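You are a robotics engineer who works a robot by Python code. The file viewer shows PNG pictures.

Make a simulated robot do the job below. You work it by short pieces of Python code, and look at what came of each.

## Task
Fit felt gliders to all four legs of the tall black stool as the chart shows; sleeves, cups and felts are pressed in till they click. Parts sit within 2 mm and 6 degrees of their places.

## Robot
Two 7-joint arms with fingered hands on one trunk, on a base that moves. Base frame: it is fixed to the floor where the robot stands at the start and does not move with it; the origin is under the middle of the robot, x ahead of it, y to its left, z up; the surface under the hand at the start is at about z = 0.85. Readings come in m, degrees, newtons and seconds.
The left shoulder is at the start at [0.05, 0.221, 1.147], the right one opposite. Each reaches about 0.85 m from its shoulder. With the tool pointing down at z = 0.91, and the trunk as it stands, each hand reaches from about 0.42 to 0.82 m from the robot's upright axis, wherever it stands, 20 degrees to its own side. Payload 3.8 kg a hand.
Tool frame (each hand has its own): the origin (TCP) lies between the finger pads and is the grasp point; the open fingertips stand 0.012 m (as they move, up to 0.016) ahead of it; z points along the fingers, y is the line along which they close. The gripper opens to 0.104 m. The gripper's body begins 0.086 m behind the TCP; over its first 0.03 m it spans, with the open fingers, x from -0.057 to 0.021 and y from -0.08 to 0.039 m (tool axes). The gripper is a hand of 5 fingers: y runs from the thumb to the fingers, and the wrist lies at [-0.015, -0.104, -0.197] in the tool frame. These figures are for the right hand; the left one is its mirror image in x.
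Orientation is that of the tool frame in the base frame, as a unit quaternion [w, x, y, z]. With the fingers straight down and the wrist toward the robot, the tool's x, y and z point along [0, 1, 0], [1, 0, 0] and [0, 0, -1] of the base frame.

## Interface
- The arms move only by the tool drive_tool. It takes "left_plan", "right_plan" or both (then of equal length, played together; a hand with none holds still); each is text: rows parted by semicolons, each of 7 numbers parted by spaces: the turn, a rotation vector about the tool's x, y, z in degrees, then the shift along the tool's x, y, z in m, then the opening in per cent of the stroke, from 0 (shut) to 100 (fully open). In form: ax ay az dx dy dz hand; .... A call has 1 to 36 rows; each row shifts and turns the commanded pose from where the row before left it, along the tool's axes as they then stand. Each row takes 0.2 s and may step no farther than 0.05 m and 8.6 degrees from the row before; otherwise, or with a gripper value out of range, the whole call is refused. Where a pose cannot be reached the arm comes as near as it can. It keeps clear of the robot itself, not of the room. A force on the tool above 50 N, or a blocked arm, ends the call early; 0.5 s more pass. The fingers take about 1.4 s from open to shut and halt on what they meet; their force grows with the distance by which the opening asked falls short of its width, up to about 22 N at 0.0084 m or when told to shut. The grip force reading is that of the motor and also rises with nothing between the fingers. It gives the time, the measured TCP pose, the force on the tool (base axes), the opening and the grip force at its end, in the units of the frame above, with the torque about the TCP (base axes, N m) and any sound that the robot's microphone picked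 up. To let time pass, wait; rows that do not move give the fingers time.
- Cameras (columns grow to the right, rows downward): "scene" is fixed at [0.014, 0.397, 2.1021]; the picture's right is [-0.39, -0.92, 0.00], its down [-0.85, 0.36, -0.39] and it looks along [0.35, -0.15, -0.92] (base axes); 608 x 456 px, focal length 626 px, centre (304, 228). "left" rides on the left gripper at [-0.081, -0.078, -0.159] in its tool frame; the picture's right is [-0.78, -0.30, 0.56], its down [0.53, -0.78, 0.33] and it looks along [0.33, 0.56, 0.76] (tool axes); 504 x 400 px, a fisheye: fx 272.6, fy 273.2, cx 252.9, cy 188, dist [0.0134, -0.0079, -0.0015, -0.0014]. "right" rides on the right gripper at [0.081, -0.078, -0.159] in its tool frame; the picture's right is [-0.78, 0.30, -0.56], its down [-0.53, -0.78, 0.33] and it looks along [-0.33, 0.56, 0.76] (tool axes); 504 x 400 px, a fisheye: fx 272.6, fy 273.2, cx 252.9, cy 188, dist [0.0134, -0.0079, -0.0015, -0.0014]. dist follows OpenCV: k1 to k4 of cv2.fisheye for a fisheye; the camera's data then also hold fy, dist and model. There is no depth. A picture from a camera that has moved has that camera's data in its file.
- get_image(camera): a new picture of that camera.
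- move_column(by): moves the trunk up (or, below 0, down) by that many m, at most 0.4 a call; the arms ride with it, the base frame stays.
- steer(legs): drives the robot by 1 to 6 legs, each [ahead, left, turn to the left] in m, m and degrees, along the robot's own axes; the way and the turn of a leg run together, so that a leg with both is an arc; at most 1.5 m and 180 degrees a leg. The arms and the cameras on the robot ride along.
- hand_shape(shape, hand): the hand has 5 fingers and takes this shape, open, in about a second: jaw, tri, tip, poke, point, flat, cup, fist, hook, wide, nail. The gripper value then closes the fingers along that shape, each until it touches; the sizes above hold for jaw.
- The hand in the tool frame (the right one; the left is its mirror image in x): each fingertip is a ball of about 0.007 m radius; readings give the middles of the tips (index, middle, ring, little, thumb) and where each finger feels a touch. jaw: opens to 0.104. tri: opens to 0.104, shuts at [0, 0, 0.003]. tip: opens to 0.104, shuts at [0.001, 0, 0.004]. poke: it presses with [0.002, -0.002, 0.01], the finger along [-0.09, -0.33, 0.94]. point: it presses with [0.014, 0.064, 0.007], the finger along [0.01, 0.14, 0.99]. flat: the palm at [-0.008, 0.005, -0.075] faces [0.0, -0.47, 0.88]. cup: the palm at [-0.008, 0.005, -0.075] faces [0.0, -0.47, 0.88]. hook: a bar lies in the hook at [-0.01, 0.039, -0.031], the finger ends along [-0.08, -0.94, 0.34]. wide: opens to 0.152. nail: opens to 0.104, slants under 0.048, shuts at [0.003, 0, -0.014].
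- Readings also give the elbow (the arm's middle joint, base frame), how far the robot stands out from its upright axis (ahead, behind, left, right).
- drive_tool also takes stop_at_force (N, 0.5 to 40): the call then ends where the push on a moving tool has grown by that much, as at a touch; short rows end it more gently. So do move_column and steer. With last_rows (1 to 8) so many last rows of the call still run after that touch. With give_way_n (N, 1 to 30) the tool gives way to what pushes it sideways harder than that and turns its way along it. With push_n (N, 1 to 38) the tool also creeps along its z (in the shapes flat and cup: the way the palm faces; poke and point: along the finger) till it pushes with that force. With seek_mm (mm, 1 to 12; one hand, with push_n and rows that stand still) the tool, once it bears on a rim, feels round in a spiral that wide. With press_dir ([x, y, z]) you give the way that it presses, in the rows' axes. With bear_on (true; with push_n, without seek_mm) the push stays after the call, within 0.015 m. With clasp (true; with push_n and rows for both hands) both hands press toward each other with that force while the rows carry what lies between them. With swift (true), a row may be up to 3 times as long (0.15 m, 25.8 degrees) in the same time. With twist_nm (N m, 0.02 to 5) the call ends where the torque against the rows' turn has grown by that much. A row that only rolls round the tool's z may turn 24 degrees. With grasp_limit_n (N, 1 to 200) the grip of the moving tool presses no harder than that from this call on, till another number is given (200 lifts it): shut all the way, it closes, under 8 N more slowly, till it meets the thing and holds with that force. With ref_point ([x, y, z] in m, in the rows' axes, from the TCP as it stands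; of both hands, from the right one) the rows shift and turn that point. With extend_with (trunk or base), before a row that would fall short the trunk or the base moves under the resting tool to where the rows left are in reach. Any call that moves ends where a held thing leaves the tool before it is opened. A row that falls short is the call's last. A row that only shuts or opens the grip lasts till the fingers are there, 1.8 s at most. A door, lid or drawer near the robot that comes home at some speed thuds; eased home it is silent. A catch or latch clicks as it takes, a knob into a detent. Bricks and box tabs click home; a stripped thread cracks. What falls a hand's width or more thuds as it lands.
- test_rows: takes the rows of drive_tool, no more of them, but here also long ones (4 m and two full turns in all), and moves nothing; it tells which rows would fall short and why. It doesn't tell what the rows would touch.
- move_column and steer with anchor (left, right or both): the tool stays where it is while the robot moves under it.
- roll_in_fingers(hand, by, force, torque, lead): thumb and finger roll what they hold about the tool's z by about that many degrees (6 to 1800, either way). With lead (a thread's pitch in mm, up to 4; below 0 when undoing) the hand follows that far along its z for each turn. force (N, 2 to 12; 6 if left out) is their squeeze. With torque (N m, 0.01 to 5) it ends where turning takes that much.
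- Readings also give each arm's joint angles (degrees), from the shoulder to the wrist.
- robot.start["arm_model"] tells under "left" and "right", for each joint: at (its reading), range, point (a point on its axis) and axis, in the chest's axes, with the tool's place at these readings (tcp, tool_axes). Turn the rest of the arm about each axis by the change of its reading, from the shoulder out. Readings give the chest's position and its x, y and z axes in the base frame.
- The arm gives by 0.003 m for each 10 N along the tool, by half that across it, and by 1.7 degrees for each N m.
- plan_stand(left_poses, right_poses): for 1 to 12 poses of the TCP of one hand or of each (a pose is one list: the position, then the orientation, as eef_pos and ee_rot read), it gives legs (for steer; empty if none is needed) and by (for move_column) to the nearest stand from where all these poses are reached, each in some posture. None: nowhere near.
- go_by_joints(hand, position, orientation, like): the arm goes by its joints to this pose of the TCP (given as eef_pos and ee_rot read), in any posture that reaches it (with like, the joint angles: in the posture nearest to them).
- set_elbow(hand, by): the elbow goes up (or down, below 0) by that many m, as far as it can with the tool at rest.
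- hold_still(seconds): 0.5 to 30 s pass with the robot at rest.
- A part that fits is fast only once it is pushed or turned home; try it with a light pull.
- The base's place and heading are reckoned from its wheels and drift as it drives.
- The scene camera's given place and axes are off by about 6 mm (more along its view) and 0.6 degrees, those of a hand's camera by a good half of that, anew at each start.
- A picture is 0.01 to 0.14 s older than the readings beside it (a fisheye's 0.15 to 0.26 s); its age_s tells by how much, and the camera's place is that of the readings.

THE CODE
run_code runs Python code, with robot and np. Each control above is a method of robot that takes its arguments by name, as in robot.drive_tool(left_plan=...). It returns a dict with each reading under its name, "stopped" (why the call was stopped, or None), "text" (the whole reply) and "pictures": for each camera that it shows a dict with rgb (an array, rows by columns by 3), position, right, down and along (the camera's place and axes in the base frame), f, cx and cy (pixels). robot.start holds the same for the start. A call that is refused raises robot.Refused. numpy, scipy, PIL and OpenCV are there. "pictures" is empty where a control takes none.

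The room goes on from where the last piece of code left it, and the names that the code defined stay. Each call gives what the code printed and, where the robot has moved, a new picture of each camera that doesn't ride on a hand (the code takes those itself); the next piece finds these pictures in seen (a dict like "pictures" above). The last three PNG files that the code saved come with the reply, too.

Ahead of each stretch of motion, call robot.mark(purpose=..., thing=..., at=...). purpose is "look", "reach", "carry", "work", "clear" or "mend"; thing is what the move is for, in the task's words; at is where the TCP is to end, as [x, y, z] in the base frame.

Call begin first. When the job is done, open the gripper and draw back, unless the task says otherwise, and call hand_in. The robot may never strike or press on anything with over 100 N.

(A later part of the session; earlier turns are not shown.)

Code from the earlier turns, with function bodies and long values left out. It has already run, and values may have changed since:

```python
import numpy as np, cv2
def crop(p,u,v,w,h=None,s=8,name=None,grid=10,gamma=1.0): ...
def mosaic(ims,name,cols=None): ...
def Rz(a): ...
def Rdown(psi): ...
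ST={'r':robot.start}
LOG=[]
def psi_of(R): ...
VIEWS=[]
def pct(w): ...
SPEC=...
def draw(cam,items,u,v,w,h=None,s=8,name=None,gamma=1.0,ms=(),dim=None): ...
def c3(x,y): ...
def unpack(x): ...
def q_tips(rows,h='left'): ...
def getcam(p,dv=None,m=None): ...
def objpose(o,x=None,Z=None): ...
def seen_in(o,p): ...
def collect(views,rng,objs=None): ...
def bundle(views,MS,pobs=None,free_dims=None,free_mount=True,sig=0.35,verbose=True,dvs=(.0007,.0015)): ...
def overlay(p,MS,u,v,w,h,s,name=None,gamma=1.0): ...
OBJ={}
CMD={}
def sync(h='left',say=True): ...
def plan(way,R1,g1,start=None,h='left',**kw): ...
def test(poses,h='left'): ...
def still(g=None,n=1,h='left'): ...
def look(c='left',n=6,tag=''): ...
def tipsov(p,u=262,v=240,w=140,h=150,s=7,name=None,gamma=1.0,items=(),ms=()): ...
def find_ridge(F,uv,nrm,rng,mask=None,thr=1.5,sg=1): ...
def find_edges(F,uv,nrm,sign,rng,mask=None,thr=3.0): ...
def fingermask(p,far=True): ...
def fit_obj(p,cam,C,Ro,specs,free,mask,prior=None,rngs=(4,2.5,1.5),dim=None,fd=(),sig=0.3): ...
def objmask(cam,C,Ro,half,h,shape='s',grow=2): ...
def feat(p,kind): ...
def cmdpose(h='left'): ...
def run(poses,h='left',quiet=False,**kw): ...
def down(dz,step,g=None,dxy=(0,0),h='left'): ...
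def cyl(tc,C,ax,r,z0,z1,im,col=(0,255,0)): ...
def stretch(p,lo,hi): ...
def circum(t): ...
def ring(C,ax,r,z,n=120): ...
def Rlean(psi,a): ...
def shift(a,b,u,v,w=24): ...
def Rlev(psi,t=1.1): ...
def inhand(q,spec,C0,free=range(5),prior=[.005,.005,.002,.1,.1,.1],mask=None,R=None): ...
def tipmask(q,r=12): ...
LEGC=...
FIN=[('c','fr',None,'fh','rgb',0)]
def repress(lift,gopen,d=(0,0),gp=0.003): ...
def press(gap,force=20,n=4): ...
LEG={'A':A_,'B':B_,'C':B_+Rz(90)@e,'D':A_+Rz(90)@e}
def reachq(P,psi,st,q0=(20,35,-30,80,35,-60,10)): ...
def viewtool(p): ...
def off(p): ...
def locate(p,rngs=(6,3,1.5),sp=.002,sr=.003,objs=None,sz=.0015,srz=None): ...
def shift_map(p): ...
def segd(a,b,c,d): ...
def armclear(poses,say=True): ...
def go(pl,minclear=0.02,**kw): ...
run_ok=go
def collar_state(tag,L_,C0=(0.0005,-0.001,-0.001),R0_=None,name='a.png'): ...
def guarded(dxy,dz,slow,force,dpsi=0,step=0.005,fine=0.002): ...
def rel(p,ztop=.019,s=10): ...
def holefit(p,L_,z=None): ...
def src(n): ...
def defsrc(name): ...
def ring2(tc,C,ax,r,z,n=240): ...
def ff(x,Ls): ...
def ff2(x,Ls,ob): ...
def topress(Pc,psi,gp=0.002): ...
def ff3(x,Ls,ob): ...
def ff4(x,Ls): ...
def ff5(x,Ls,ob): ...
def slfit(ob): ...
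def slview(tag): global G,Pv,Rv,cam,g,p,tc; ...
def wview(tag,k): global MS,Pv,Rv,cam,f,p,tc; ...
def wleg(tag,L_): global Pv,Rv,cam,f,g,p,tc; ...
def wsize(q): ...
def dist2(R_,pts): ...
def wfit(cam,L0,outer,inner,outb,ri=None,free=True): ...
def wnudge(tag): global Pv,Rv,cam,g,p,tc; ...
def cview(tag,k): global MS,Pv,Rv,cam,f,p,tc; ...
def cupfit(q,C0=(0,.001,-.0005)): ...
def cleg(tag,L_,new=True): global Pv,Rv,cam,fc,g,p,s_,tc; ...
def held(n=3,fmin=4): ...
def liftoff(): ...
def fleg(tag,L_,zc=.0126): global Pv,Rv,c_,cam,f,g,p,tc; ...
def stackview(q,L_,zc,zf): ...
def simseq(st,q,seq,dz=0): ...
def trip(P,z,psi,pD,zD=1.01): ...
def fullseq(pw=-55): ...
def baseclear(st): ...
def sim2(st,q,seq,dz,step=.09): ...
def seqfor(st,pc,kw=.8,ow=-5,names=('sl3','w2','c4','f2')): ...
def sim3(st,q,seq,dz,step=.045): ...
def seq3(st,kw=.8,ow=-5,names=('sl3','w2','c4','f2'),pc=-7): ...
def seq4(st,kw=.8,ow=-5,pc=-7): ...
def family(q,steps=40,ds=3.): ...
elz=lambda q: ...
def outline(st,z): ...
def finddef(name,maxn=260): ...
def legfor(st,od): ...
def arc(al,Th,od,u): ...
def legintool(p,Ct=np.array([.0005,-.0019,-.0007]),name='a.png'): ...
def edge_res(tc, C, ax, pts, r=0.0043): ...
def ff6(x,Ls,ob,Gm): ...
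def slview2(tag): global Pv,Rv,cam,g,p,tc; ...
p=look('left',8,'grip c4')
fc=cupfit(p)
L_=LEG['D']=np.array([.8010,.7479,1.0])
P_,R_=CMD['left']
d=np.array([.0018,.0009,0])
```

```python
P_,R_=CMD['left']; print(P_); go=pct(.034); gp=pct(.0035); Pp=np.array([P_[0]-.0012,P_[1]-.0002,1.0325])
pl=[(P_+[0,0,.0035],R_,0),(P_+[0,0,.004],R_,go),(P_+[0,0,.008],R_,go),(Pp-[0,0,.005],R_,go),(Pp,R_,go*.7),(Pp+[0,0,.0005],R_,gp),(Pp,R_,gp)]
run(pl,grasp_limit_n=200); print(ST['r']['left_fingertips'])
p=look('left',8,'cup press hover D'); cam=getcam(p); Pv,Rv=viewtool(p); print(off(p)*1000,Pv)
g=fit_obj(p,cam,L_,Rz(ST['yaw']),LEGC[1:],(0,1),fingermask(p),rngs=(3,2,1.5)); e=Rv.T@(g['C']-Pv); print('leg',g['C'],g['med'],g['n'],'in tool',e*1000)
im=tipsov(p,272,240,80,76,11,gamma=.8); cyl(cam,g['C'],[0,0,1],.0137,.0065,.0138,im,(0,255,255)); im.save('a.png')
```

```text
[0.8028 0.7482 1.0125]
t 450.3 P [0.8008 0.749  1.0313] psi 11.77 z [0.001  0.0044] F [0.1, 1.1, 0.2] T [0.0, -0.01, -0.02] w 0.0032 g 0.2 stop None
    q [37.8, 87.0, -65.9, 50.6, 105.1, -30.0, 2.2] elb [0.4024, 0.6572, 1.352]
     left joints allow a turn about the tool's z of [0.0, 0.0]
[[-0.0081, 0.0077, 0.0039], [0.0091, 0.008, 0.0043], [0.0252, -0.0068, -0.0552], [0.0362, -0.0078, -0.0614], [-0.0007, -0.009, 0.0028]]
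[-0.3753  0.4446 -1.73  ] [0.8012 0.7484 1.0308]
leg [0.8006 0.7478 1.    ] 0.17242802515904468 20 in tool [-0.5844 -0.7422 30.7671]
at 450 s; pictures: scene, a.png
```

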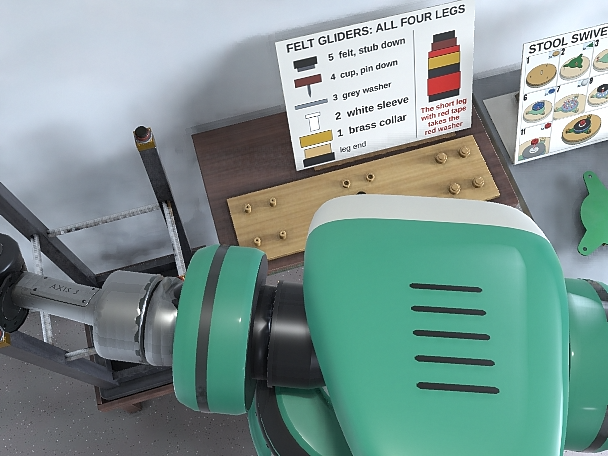

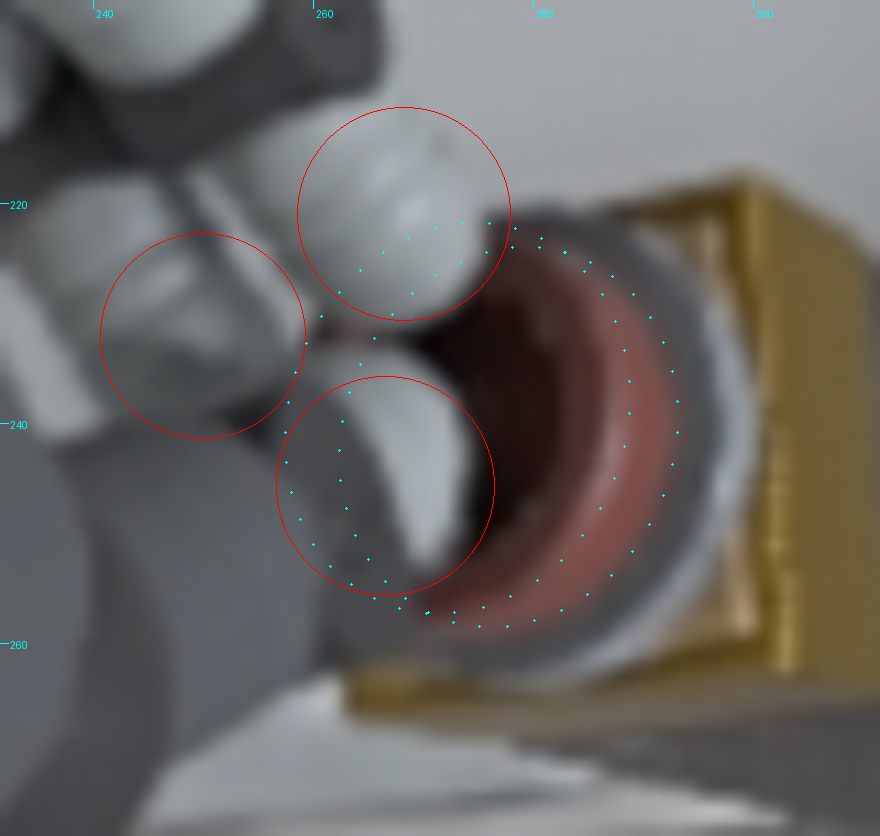

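```python
P_,R_=CMD['left']; g_=ST['g_left']; d=R_@[e[0]*.8,e[1]-.0003,0]
r=run([(P_+d+[0,0,-.0025],R_,g_)]+[(P_+d+[0,0,-.0045],R_,g_)]*5,push_n=20)
p=look('left',8,'cup pressed D'); print(off(p)*1000,viewtool(p)[0])
tipsov(p,272,240,80,76,9,'a.png',gamma=.8)
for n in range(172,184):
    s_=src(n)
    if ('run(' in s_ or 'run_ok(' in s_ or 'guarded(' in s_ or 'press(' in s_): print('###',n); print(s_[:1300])
```

```text
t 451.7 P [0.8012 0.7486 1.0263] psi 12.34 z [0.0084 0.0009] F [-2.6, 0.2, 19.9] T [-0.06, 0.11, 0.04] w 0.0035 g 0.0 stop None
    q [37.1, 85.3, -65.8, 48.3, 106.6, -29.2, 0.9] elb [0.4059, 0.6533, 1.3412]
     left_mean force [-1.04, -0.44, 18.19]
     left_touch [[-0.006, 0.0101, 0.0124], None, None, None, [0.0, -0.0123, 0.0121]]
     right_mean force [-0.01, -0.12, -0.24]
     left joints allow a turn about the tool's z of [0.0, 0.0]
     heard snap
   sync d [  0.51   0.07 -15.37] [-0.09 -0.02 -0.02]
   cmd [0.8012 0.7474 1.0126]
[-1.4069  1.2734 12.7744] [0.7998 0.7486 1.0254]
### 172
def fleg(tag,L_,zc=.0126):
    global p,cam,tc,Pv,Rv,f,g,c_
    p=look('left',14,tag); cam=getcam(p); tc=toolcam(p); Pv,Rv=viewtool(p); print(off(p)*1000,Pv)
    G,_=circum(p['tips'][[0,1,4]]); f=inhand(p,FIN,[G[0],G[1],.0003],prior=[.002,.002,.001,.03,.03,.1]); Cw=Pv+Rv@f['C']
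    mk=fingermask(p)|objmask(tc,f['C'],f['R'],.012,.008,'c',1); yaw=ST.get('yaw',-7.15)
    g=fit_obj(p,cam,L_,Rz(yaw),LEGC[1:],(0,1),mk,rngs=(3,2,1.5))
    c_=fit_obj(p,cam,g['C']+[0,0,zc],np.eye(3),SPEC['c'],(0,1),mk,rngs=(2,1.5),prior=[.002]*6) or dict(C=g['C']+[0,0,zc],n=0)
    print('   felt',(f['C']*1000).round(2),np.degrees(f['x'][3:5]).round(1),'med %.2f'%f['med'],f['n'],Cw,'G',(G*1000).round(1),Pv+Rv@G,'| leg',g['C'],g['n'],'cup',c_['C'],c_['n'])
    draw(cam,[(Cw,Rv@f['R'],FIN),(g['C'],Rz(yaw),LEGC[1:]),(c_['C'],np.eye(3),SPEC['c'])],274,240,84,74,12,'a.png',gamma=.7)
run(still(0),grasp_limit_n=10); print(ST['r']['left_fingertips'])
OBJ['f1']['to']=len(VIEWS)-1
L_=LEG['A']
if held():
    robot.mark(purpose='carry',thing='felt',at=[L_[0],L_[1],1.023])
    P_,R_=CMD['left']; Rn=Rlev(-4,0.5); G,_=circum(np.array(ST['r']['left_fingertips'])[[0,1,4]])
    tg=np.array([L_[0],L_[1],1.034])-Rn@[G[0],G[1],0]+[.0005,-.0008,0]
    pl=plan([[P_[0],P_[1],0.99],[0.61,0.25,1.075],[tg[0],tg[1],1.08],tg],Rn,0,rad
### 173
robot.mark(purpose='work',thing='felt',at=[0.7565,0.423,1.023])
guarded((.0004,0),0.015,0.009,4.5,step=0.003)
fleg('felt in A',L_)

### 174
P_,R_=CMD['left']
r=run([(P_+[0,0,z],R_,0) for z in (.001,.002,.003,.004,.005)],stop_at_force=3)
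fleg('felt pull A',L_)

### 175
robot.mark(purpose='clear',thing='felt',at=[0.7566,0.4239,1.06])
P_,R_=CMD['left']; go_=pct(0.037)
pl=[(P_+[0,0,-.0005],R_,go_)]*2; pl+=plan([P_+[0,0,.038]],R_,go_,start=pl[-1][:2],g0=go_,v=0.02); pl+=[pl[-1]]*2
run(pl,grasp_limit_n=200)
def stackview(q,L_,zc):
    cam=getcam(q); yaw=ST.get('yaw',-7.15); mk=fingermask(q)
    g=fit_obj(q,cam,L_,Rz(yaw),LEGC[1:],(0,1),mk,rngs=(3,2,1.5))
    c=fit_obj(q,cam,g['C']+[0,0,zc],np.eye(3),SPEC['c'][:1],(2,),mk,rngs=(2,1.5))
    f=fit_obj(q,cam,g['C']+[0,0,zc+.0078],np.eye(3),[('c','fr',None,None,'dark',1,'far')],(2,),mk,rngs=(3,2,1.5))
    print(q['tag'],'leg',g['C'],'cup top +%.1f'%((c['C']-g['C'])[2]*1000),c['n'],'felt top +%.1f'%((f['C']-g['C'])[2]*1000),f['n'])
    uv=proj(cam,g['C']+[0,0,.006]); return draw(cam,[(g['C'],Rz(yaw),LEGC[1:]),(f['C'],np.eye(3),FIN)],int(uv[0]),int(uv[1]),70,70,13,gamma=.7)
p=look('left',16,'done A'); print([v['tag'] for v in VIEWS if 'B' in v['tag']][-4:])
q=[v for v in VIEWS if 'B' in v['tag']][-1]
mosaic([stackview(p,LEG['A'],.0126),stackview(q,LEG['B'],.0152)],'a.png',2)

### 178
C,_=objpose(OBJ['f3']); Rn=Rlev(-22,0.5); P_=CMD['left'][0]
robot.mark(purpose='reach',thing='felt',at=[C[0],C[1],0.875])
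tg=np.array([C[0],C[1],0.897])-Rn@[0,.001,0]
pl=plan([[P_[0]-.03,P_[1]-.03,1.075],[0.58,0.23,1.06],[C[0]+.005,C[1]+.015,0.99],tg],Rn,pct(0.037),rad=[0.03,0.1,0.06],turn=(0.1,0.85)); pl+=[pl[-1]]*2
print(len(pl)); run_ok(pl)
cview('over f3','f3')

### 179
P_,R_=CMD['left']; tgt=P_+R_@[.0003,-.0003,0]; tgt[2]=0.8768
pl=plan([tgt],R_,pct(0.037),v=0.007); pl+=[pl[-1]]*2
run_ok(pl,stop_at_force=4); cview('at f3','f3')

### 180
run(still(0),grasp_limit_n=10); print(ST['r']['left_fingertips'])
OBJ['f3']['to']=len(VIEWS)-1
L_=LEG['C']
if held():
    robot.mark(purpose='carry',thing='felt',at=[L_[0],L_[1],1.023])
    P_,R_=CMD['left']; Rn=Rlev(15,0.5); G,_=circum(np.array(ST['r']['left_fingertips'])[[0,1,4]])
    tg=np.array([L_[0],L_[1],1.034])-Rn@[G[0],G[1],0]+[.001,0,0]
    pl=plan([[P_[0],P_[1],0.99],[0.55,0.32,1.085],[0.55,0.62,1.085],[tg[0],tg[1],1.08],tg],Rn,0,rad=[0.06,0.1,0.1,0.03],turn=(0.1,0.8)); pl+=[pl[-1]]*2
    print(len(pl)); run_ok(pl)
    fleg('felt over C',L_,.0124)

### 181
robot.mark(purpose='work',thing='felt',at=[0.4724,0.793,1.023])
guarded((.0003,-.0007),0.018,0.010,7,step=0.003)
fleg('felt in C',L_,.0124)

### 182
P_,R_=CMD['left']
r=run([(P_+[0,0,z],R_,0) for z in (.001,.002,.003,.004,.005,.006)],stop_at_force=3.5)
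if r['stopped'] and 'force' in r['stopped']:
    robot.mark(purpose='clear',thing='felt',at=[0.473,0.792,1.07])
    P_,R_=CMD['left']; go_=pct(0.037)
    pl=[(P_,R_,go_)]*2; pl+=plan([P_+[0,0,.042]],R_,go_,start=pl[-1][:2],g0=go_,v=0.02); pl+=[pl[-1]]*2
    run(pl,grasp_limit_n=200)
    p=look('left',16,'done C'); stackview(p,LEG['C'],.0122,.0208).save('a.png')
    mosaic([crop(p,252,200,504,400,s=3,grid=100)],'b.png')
at 452 s; pictures: scene, a.png
```

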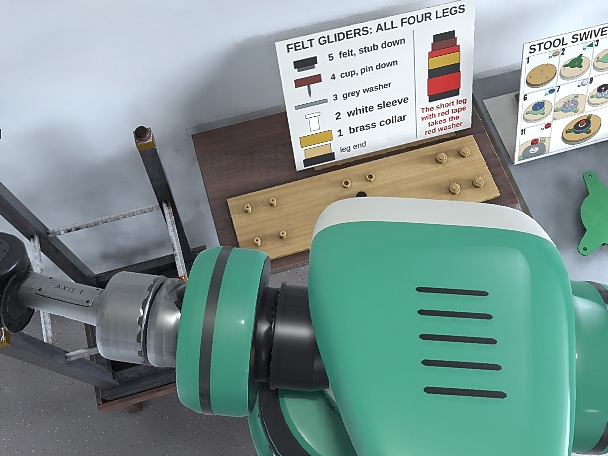

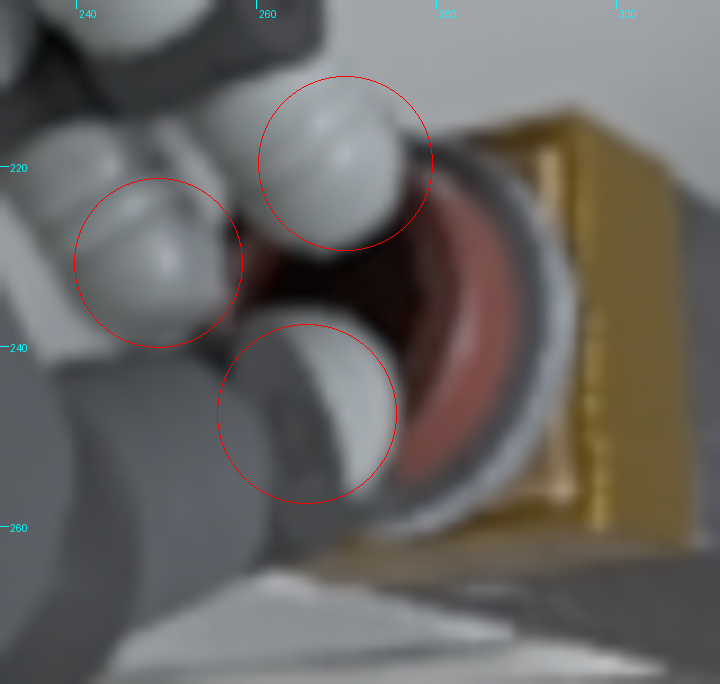

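```python
C,_=objpose(OBJ['f2']); print(C)
S=np.array([objpose(OBJ[k])[0][:2] for k in ('sl1','sl2','sl3','sl4')]); print(((S-C[:2])*1000).round(1))
for w_,ty in ((37,.026),(34,.0243)):
  for ps in range(-75,-10,5):
    R_=Rdown(ps); tips=np.array([[-.0095,ty,0],[.009,ty+.0005,0],[0,-ty,0]])-[0,.001,0]; T=(tips@R_.T)[:,:2]+C[:2]
    print(w_,ps,(np.linalg.norm(T[:,None]-S[None],axis=2).min(1)*1000-9-8).round(1))
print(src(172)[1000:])
```

```text
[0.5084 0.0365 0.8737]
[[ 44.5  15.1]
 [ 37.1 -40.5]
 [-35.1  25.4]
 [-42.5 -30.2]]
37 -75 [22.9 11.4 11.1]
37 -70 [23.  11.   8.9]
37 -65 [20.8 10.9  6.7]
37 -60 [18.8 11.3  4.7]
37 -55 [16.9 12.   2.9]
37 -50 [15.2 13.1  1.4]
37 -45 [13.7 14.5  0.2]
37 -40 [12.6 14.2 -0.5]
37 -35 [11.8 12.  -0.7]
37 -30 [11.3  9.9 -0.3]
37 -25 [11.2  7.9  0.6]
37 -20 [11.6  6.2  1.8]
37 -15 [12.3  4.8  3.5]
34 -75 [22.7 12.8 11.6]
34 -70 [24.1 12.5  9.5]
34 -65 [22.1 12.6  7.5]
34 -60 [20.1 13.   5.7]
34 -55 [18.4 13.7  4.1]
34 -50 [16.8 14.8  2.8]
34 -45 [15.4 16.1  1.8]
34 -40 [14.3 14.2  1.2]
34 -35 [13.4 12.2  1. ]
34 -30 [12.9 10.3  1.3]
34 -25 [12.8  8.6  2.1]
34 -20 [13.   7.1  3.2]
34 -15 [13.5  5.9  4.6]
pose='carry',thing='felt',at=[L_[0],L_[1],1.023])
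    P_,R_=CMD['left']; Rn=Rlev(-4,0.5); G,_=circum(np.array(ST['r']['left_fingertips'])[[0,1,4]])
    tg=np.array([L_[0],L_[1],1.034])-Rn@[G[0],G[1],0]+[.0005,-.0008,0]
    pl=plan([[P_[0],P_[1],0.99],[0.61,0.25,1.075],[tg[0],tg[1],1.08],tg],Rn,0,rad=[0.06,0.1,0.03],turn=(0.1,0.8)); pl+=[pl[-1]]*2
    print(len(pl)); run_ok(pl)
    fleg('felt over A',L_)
at 452 s; pictures: none, as the robot has not moved
```

```python
Rn=Rlev(-63,0.5); P_,R_=CMD['left']; g_=ST['g_left']
robot.mark(purpose='reach',thing='felt',at=[C[0],C[1],0.875])
tg=np.array([C[0],C[1],0.897])-Rn@[0,.001,0]
pl=[(P_+[0,0,.010],R_,g_+1),(P_+[0,0,.024],R_,g_+4),(P_+[-.001,-.001,.040],R_,g_+7)]
pl+=plan([[P_[0]-.012,P_[1]-.015,1.08],[0.69,0.55,1.085],[0.58,0.29,1.07],[C[0]+.003,C[1]+.015,0.99],tg],Rn,pct(0.035),start=pl[-1][:2],g0=pl[-1][2],rad=[0.02,0.1,0.1,0.06],turn=(0.1,0.88),grip=(0.0,0.5)); pl+=[pl[-1]]*2
ext=pl+[(tg-[0,0,.022],Rn,35)]; t=test(ext); print(len(pl),t); c=armclear(ext)
if t.startswith('every') and c>.04:
    run_ok(pl); cview('over f2','f2')
```

```text
28 every row is in reach
   arm clearance (np.float64(0.074), 'B elbow', 28) end q [ 36.  31. -72.  89.  25. -43.  33.] elbow [0.428 0.45  1.169]
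   arm clearance (np.float64(0.081), 'B elbow', 27) end q [ 37.  33. -72.  93.  26. -46.  33.] elbow [0.434 0.455 1.175]
t 457.7 P [0.5078 0.0364 0.8962] psi -63.04 z [ 0.0014 -0.0058] F [-0.1, 0.9, -0.1] T [-0.01, 0.0, 0.0] w 0.0347 g 0.1 stop None
    q [37.6, 32.5, -72.4, 92.9, 25.9, -46.2, 34.3] elb [0.4362, 0.455, 1.1763]
     left_mean force [-0.17, -0.25, -0.26]
     right_mean force [0.05, -0.22, -0.17]
     left joints allow a turn about the tool's z of [110.0, -130.0]
   locate dv [-1.63  0.3  -0.57] [ 0.    0.01 -0.  ] med px 0.08 ['f2']
[0.5078 0.0364 0.8962] [-2.3599  0.0721 -1.7033] [0.5055 0.0375 0.8953] top in tool [ 2.1   2.02 21.56] med 0.06 31 [[-0.0094, 0.0251, 0.0036], [0.009, 0.0247, 0.0037], [-0.0002, -0.0249, 0.0031]]
at 458 s; pictures: scene, a.png
```

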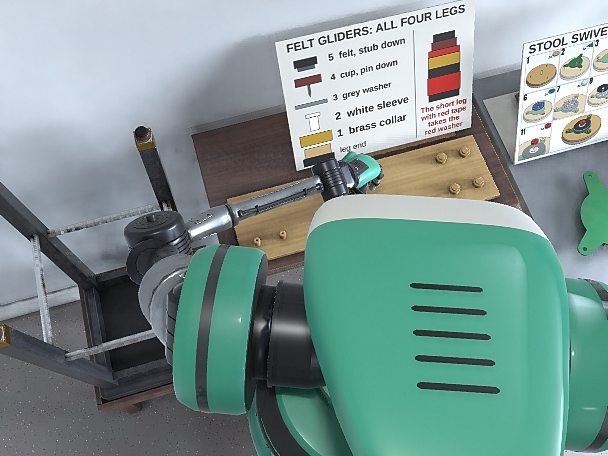

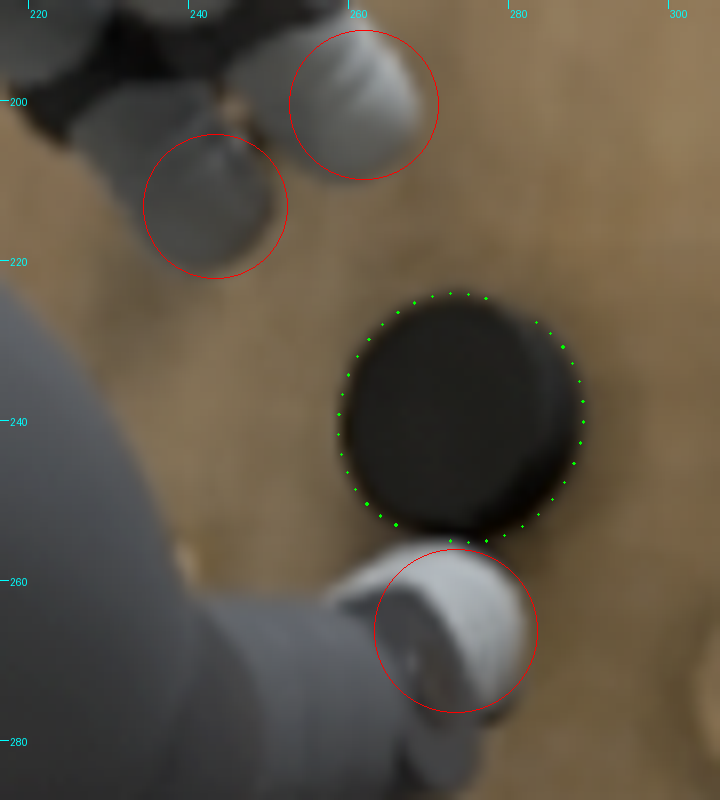

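```python
P_,R_=CMD['left']; tgt=P_+R_@[.0014,.0008,0]; tgt[2]=P_[2]-.0203
pl=plan([tgt],R_,pct(0.035),v=0.007); pl+=[pl[-1]]*2
run_ok(pl,stop_at_force=4); cview('at f2','f2')
ims=[crop([v for v in VIEWS if v['tag']==t][-1],262,236,56,60,s=10,grid=5,gamma=.7) for t in ('at f1','at f3','at f2')]; mosaic(ims,'b.png',3)
```

```text
arm clearance (np.float64(0.074), 'B elbow', 5) end q [ 37.  31. -73.  90.  25. -43.  34.] elbow [0.434 0.451 1.168]
t 459.2 P [0.5096 0.0376 0.8754] psi -63.04 z [ 0.0014 -0.0058] F [-0.5, 0.2, -1.0] T [0.02, -0.01, 0.0] w 0.0347 g 0.1 stop None
    q [36.4, 31.0, -72.8, 89.1, 24.7, -43.3, 33.9] elb [0.4317, 0.448, 1.1659]
     left_mean force [-0.46, -0.27, 0.42]
     right_mean force [0.01, 0.16, -0.08]
     left joints allow a turn about the tool's z of [110.0, -120.0]
   locate dv [-1.54 -0.44 -0.76] [ 0.  0. -0.] med px 0.14 ['f2']
[0.5096 0.0376 0.8754] [-2.4028  0.3187 -2.2819] [0.5071 0.0377 0.8744] top in tool [0.62 1.61 0.68] med 0.13 35 [[-0.0094, 0.0251, 0.0036], [0.009, 0.0247, 0.0037], [-0.0002, -0.0249, 0.0031]]
at 459 s; pictures: scene, a.png, b.png
```

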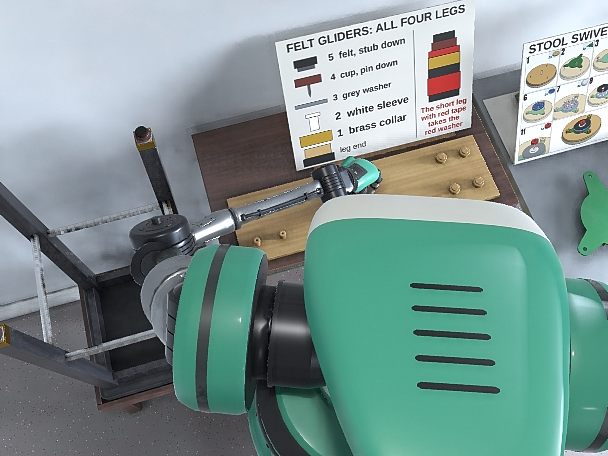

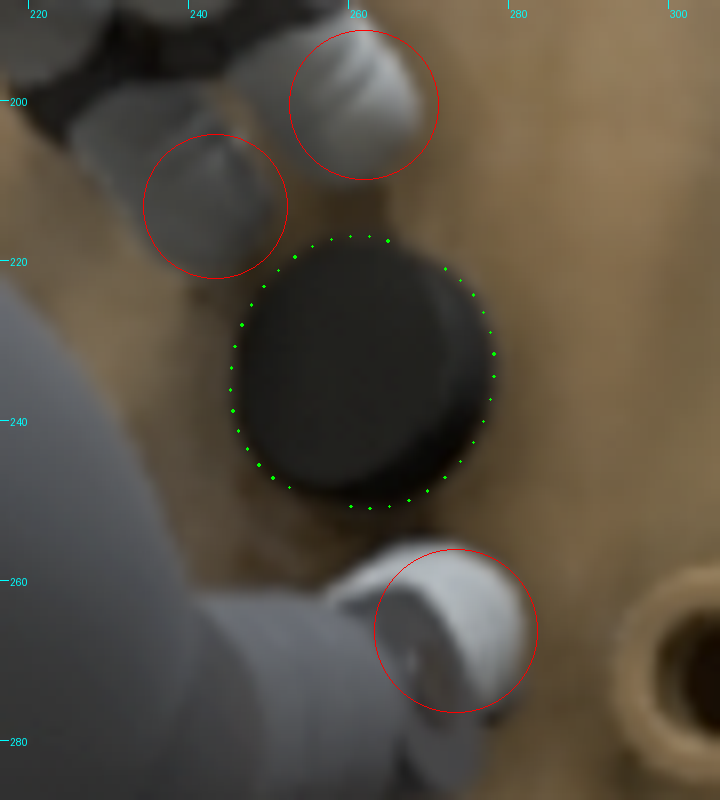

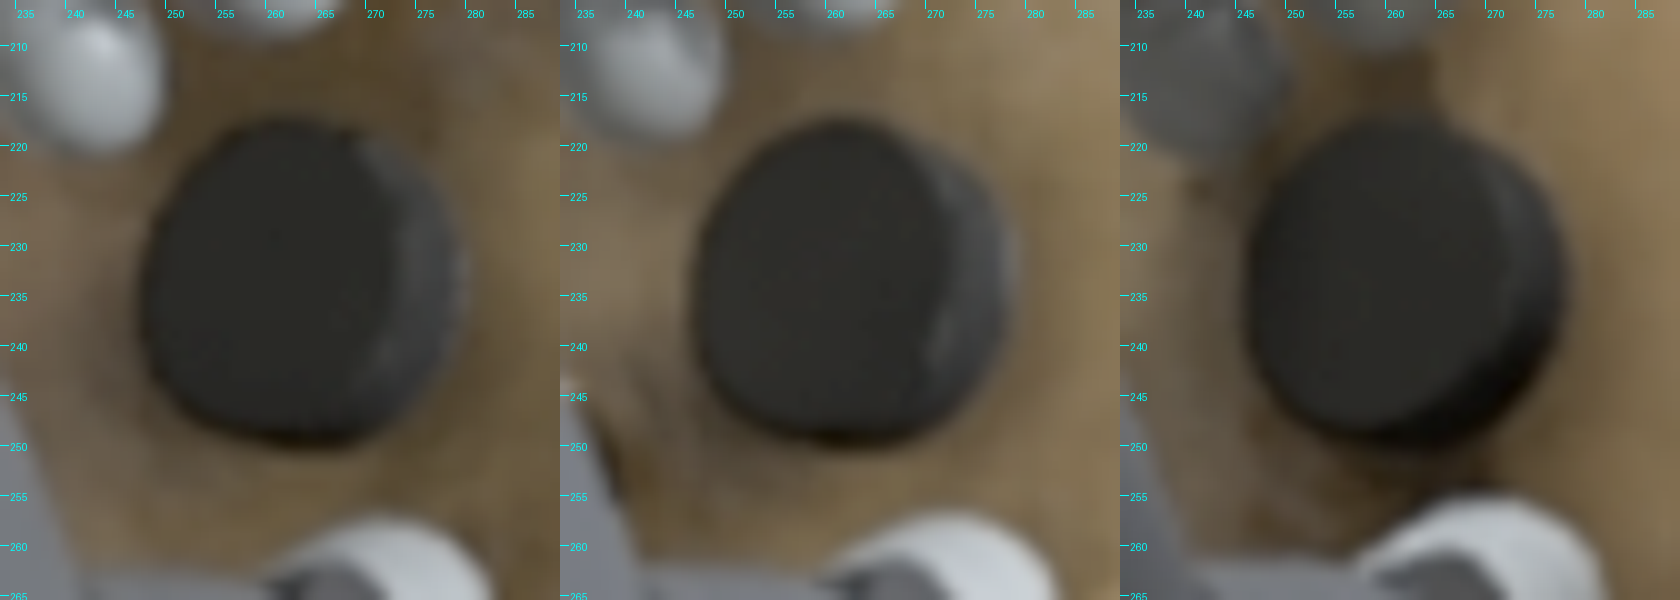

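```python
run(still(0),grasp_limit_n=10); run(still(0,1)); print(ST['r']['left_fingertips'])
OBJ['f2']['to']=len(VIEWS)-1
L_=LEG['D']
tz=[t[2] for t in ST['r'].get('left_touch',[]) if t is not None]
if held() and max(tz)<.0075 and min(tz)>.0005:
    robot.mark(purpose='carry',thing='felt',at=[L_[0],L_[1],1.023])
    P_,R_=CMD['left']; Rn=Rlev(12,0.5); G,_=circum(np.array(ST['r']['left_fingertips'])[[0,1,4]])
    tg=np.array([L_[0],L_[1],1.035])-Rn@[G[0],G[1],0]+[.0004,-.0005,0]
    pl=[(P_+[0,0,z],R_,0) for z in (.004,.012)]
    pl+=plan([[P_[0],P_[1]+.004,0.99],[0.58,0.29,1.075],[0.69,0.55,1.09],[tg[0]-.002,tg[1]-.003,1.08],tg],Rn,0,start=pl[-1][:2],rad=[0.06,0.1,0.1,0.03],turn=(0.08,0.85)); pl+=[pl[-1]]*2
    print(len(pl)); run_ok(pl)
    fleg('felt over D',L_,.0124)
else:
    p=look('left',10,'grip f2'); tipsov(p,262,238,80,90,8,'a.png',gamma=.7)
```

```text
t 460.8 P [0.5096 0.0376 0.8755] psi -63.04 z [ 0.0014 -0.0058] F [0.2, 0.2, 0.7] T [0.02, -0.01, -0.01] w 0.0161 g 10.0 stop None
    q [36.4, 31.1, -72.8, 89.2, 24.7, -43.3, 33.9] elb [0.4308, 0.4493, 1.1696]
     left_mean force [-0.1, -0.37, 0.09]
     left_touch [[-0.0076, 0.0096, 0.0045], [0.0063, 0.0103, 0.0041], None, None, [0.0001, -0.0115, 0.0025]]
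     right_mean force [-0.08, 0.03, 0.08]
     left joints allow a turn about the tool's z of [110.0, -120.0]
t 461.2 P [0.5096 0.0375 0.8756] psi -63.04 z [ 0.0014 -0.0058] F [1.1, 0.2, 0.2] T [-0.01, 0.04, -0.01] w 0.0152 g 9.8 stop None
    q [36.4, 31.1, -72.8, 89.2, 24.7, -43.3, 33.9] elb [0.4308, 0.4493, 1.1696]
     left_mean force [0.11, -0.09, 0.56]
     left_touch [[-0.0071, 0.0102, 0.0045], [0.0067, 0.0105, 0.0041], None, None, [0.0006, -0.0113, 0.0028]]
     right_mean force [-0.01, 0.22, 0.2]
     left joints allow a turn about the tool's z of [110.0, -120.0]
[[-0.0087, 0.0136, 0.0036], [0.0083, 0.0144, 0.004], [0.0251, -0.0068, -0.0641], [0.0369, -0.0066, -0.0681], [-0.0001, -0.0176, 0.0022]]
28
   arm clearance (np.float64(0.074), 'B elbow', 0) end q [ 30.  88. -58.  52. 104. -30.   4.] elbow [0.399 0.659 1.351]
t 466.9 P [0.8036 0.7485 1.0332] psi 11.93 z [0.005  0.0062] F [0.4, -0.7, -0.5] T [0.01, 0.0, 0.0] w 0.0157 g 10.2 stop None
    q [32.6, 86.9, -60.1, 51.0, 103.6, -29.9, 3.3] elb [0.4005, 0.658, 1.3479]
     left_mean force [0.07, -0.13, 0.12]
     left_touch [[-0.0067, 0.0094, 0.0042], [0.006, 0.01, 0.0044], None, None, [0.0003, -0.0103, 0.0035]]
     right_mean force [-0.42, 0.18, -0.08]
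     left joints allow a turn about the tool's z of [0.0, 0.0]
[ 0.9228  0.9188 -2.7069] [0.8031 0.748  1.0323]
   felt [-0.03 -0.19  0.04] [-0.1  0.4] med 0.18 15 [0.8029 0.7479 1.0323] G [ 0.5 -0.7  3.3] [0.8023 0.7483 1.029 ] | leg [0.801  0.7483 1.    ] 18 cup [0.8008 0.7482 1.0124] 26
at 467 s; pictures: scene, a.png
```

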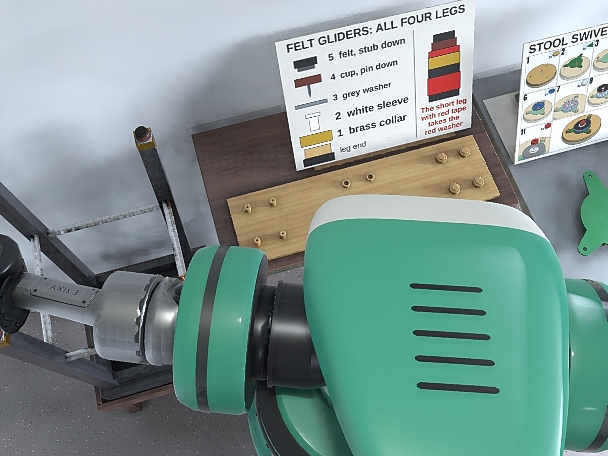

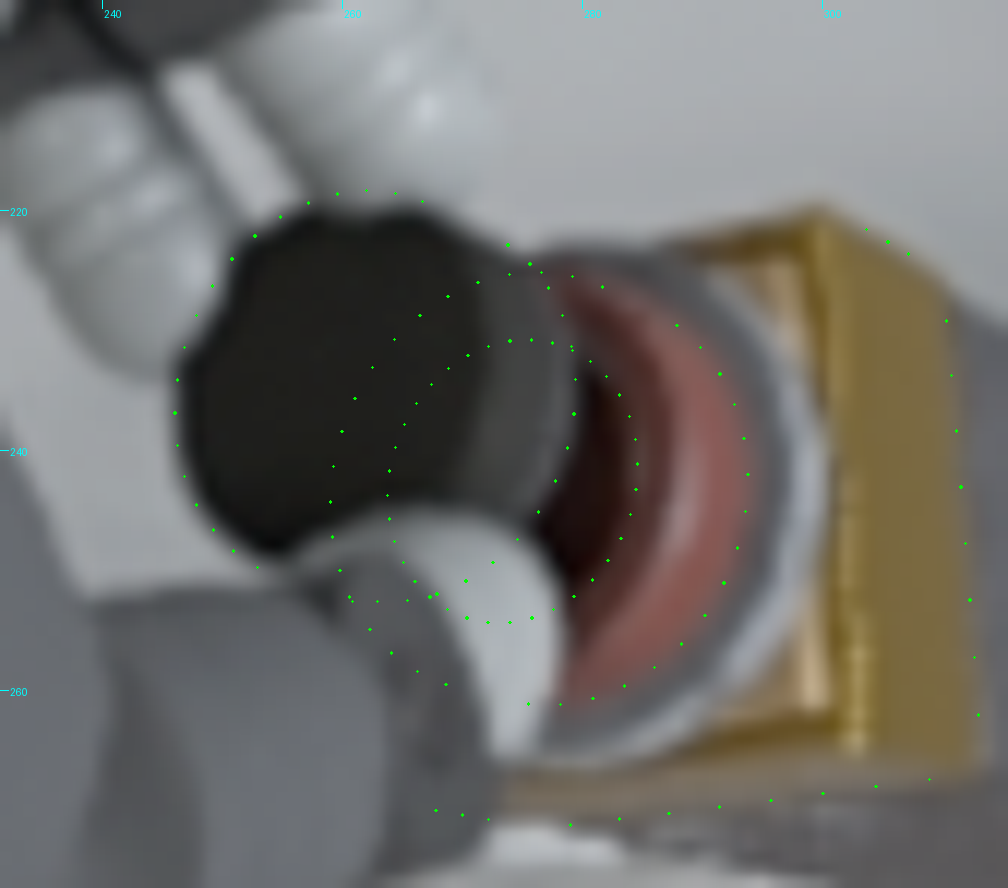

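```python
robot.mark(purpose='work',thing='felt',at=[0.8012,0.748,1.022])
P_,R_=CMD['left']; d=np.array([-.0012,.0002,0])
run([(P_+d*.7+[0,0,-.002],R_,0),(P_+d+[0,0,-.0045],R_,0)]+[(P_+d+[0,0,-.006],R_,0)]*3,stop_at_force=4)
fleg('felt near D',L_,.0124)
```

```text
t 468.2 P [0.8008 0.7464 1.0276] psi 11.93 z [0.0063 0.0078] F [-0.3, -0.5, 0.6] T [0.0, 0.03, 0.02] w 0.0157 g 9.2 stop None
    q [32.0, 86.9, -60.6, 51.4, 103.7, -28.9, 3.9] elb [0.4033, 0.6563, 1.3463]
     left_mean force [-0.02, -0.22, 0.1]
     left_touch [[-0.0076, 0.0098, 0.0043], [0.0062, 0.0096, 0.0039], None, None, [-0.001, -0.0114, 0.0033]]
     right_mean force [0.14, -0.23, 0.1]
     left joints allow a turn about the tool's z of [0.0, 0.0]
[-0.0633 -1.3124 -1.2629] [0.8009 0.7459 1.0277]
   felt [ 0.08 -0.    0.09] [-0.   0.3] med 0.13 14 [0.8009 0.746  1.0276] G [ 0.5 -0.7  3.3] [0.8002 0.7463 1.0245] | leg [0.8006 0.7469 1.    ] 18 cup [0.8008 0.747  1.0124] 12
at 468 s; pictures: scene, a.png
```

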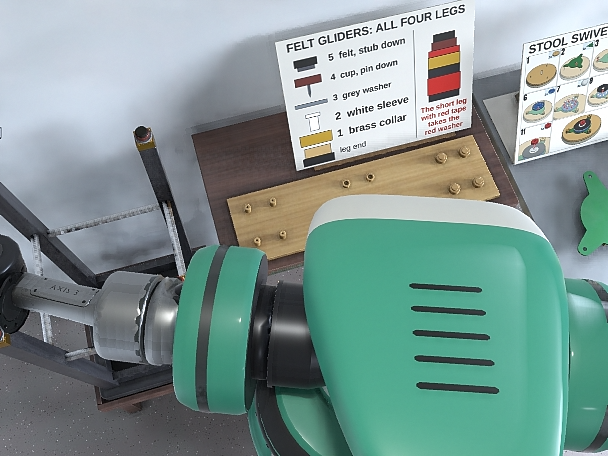

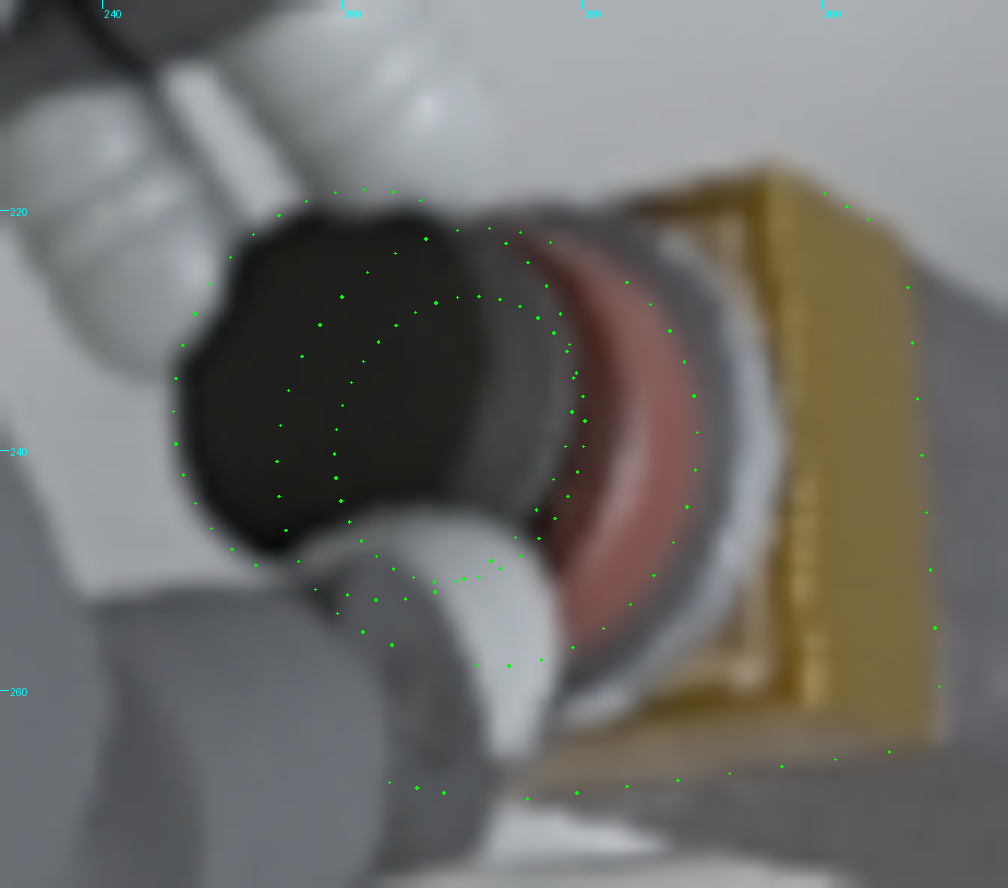

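```python
r=guarded((.0001,.0007),0.014,0.014,7,fine=0.0015)
print([l for l in r['text'].split('\n') if 'heard' in l])
fleg('felt in D',L_,.0124)
```

```text
t 470.3 P [0.8024 0.7476 1.0241] psi 12.02 z [0.0181 0.0033] F [-0.6, -1.1, 2.4] T [0.02, 0.0, 0.01] w 0.0156 g 10.6 stop stopped in row 8 (left hand): the force on the tool changed by as much as was asked; the commanded pose now lies on the row's line, as far along as the tool got
    q [31.4, 86.4, -60.4, 50.5, 105.7, -28.0, 2.2] elb [0.403, 0.6566, 1.3467]
     left_touch [[-0.0068, 0.0092, 0.0044], [0.0061, 0.0101, 0.0052], None, None, [0.0, -0.0115, 0.0031]]
     left joints allow a turn about the tool's z of [0.0, 0.0]
     stopped in row 8 (left hand) the force on the tool changed by as much as was asked; the commanded pose now lies on the row's line, as far along as the tool got
   sync d [0.12 0.05 8.37] [ 0.06 -0.02 -0.01]
   cmd [0.8012 0.748  1.0234]
[]
[ 0.8179 -0.0279  0.2601] [0.802  0.748  1.0236]
   felt [ 0.26 -0.43  0.14] [0.  0.4] med 0.13 14 [0.8015 0.7481 1.0235] G [ 0.1 -0.   3. ] [0.802  0.7481 1.0206] | leg [0.8014 0.7481 1.    ] 18 cup [0.8014 0.748  1.0124] 13
at 470 s; pictures: scene, a.png
```

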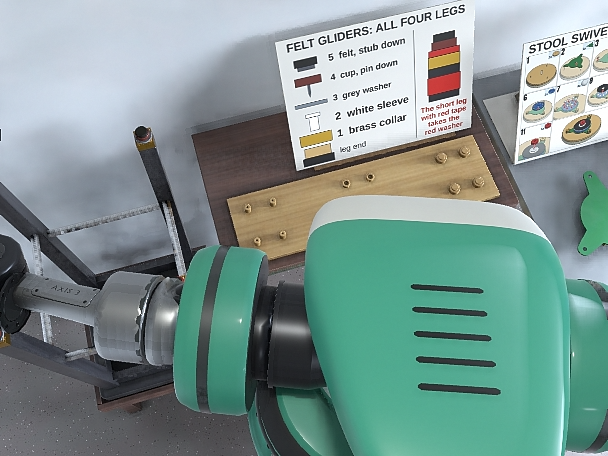

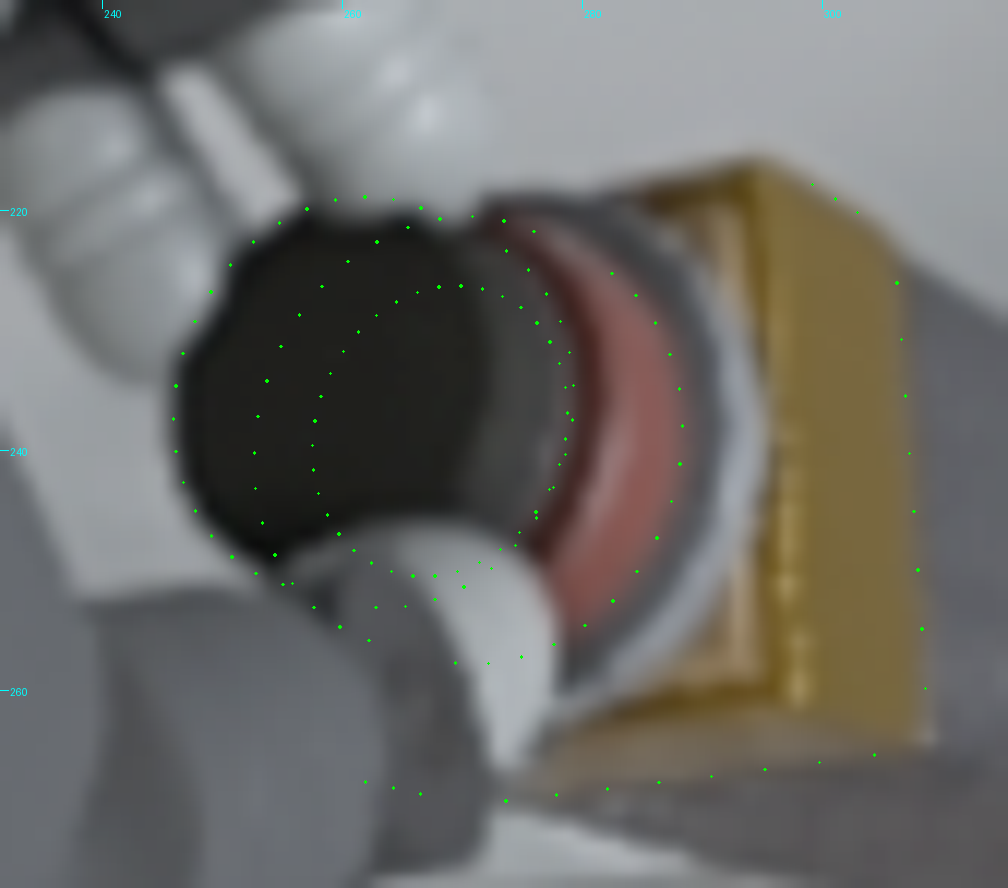

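```python
ims=[]
for t in ('felt in B','felt in A','felt pull A','felt in C','felt in D'):
    q=[v for v in VIEWS if v['tag']==t][-1]; G,_=circum(q['tips'][[0,1,4]]); ff=inhand(q,FIN,[G[0],G[1],.0003],prior=[.002,.002,.001,.03,.03,.1]); print(t,viewtool(q)[0],q['P'],(ff['C']*1000).round(2),psi_of(q['R']))
    ims.append(crop(q,270,238,60,60,s=8,grid=0,gamma=.7))
mosaic(ims,'a.png',3)
for r_ in LOG:
    if r_.get('heard'): print(r_['time_s'],r_['heard'],r_['left_eef_pos'],r_['left_ft_force'],r_['left_width'],r_.get('left_touch'),(r_['stopped'] or '')[:20])
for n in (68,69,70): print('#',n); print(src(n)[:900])
```

```text
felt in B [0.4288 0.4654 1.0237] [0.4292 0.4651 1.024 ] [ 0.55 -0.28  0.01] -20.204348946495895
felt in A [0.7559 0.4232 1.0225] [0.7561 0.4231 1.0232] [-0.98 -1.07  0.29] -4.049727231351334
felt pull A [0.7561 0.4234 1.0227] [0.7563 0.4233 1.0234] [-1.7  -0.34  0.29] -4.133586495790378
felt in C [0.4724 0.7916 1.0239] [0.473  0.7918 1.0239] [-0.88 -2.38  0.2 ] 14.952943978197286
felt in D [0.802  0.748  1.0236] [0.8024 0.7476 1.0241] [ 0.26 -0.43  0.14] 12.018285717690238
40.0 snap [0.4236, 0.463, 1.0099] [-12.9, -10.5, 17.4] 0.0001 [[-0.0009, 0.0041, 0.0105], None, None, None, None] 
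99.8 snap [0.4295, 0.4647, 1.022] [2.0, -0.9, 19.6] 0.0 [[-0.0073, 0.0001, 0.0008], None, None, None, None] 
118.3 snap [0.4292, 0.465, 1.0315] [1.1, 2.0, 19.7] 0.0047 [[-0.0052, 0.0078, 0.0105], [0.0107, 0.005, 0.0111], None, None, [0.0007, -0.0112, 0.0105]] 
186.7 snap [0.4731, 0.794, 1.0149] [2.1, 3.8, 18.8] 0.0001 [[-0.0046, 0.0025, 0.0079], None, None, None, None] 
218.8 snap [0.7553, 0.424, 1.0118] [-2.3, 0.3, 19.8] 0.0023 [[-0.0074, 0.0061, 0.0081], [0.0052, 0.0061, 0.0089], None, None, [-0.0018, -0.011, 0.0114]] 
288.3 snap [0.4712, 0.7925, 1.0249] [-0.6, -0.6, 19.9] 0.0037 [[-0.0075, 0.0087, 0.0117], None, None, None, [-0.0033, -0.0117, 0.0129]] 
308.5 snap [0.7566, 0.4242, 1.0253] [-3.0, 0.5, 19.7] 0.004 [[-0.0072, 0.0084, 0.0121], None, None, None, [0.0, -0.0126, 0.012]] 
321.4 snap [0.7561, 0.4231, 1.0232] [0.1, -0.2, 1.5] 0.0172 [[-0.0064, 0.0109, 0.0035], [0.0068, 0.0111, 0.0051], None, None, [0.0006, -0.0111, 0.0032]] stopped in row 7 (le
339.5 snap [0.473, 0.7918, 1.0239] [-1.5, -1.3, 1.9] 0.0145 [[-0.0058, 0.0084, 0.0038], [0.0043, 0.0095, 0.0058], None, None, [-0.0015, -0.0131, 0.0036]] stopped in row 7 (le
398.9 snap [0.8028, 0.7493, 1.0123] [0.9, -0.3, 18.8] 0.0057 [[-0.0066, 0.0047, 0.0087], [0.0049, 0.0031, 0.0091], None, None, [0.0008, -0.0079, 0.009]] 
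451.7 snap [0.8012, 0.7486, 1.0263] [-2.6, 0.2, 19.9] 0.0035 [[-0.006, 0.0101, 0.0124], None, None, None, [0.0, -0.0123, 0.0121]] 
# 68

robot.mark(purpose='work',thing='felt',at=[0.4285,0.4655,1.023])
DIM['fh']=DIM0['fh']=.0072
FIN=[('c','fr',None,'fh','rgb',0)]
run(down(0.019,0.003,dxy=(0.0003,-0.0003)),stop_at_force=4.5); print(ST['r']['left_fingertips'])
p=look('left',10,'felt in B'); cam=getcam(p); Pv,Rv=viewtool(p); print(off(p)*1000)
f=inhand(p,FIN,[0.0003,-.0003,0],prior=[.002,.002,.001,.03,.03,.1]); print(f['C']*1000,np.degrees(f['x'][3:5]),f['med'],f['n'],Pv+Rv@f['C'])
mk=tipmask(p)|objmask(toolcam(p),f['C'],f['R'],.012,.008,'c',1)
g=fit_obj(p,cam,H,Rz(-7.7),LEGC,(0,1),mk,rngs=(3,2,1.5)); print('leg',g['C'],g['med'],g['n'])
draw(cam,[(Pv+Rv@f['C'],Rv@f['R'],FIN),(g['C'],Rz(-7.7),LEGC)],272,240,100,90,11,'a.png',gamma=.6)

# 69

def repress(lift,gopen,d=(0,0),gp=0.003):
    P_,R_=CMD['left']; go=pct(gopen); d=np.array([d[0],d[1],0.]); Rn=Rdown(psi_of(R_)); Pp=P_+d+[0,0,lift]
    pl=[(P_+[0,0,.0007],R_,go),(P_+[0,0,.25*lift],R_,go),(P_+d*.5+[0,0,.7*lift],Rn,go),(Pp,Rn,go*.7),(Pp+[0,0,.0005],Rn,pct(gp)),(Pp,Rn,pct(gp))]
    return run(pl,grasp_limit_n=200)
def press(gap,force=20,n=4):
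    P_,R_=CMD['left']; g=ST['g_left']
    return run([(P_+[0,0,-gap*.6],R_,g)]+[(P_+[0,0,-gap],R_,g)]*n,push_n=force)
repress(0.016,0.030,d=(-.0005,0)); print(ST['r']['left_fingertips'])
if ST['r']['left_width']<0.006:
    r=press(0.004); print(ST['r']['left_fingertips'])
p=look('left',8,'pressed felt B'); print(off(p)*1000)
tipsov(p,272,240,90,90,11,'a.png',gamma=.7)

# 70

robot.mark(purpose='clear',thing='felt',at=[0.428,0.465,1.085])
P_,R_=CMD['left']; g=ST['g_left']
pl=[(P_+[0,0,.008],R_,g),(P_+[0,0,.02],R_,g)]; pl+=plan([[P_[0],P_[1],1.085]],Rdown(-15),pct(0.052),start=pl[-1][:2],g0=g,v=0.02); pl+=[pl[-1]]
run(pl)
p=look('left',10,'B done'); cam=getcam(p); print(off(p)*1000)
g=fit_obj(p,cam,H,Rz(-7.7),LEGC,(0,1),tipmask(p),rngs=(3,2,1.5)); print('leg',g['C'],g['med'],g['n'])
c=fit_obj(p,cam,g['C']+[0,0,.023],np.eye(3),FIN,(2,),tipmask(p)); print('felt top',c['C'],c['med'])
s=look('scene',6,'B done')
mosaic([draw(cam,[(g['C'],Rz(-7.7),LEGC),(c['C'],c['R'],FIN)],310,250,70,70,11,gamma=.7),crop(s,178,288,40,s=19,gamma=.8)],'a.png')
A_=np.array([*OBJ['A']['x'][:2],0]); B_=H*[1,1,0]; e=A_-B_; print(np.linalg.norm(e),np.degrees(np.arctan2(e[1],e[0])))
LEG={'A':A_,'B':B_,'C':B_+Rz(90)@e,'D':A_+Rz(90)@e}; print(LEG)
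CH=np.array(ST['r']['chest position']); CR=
at 470 s; pictures: a.png
```

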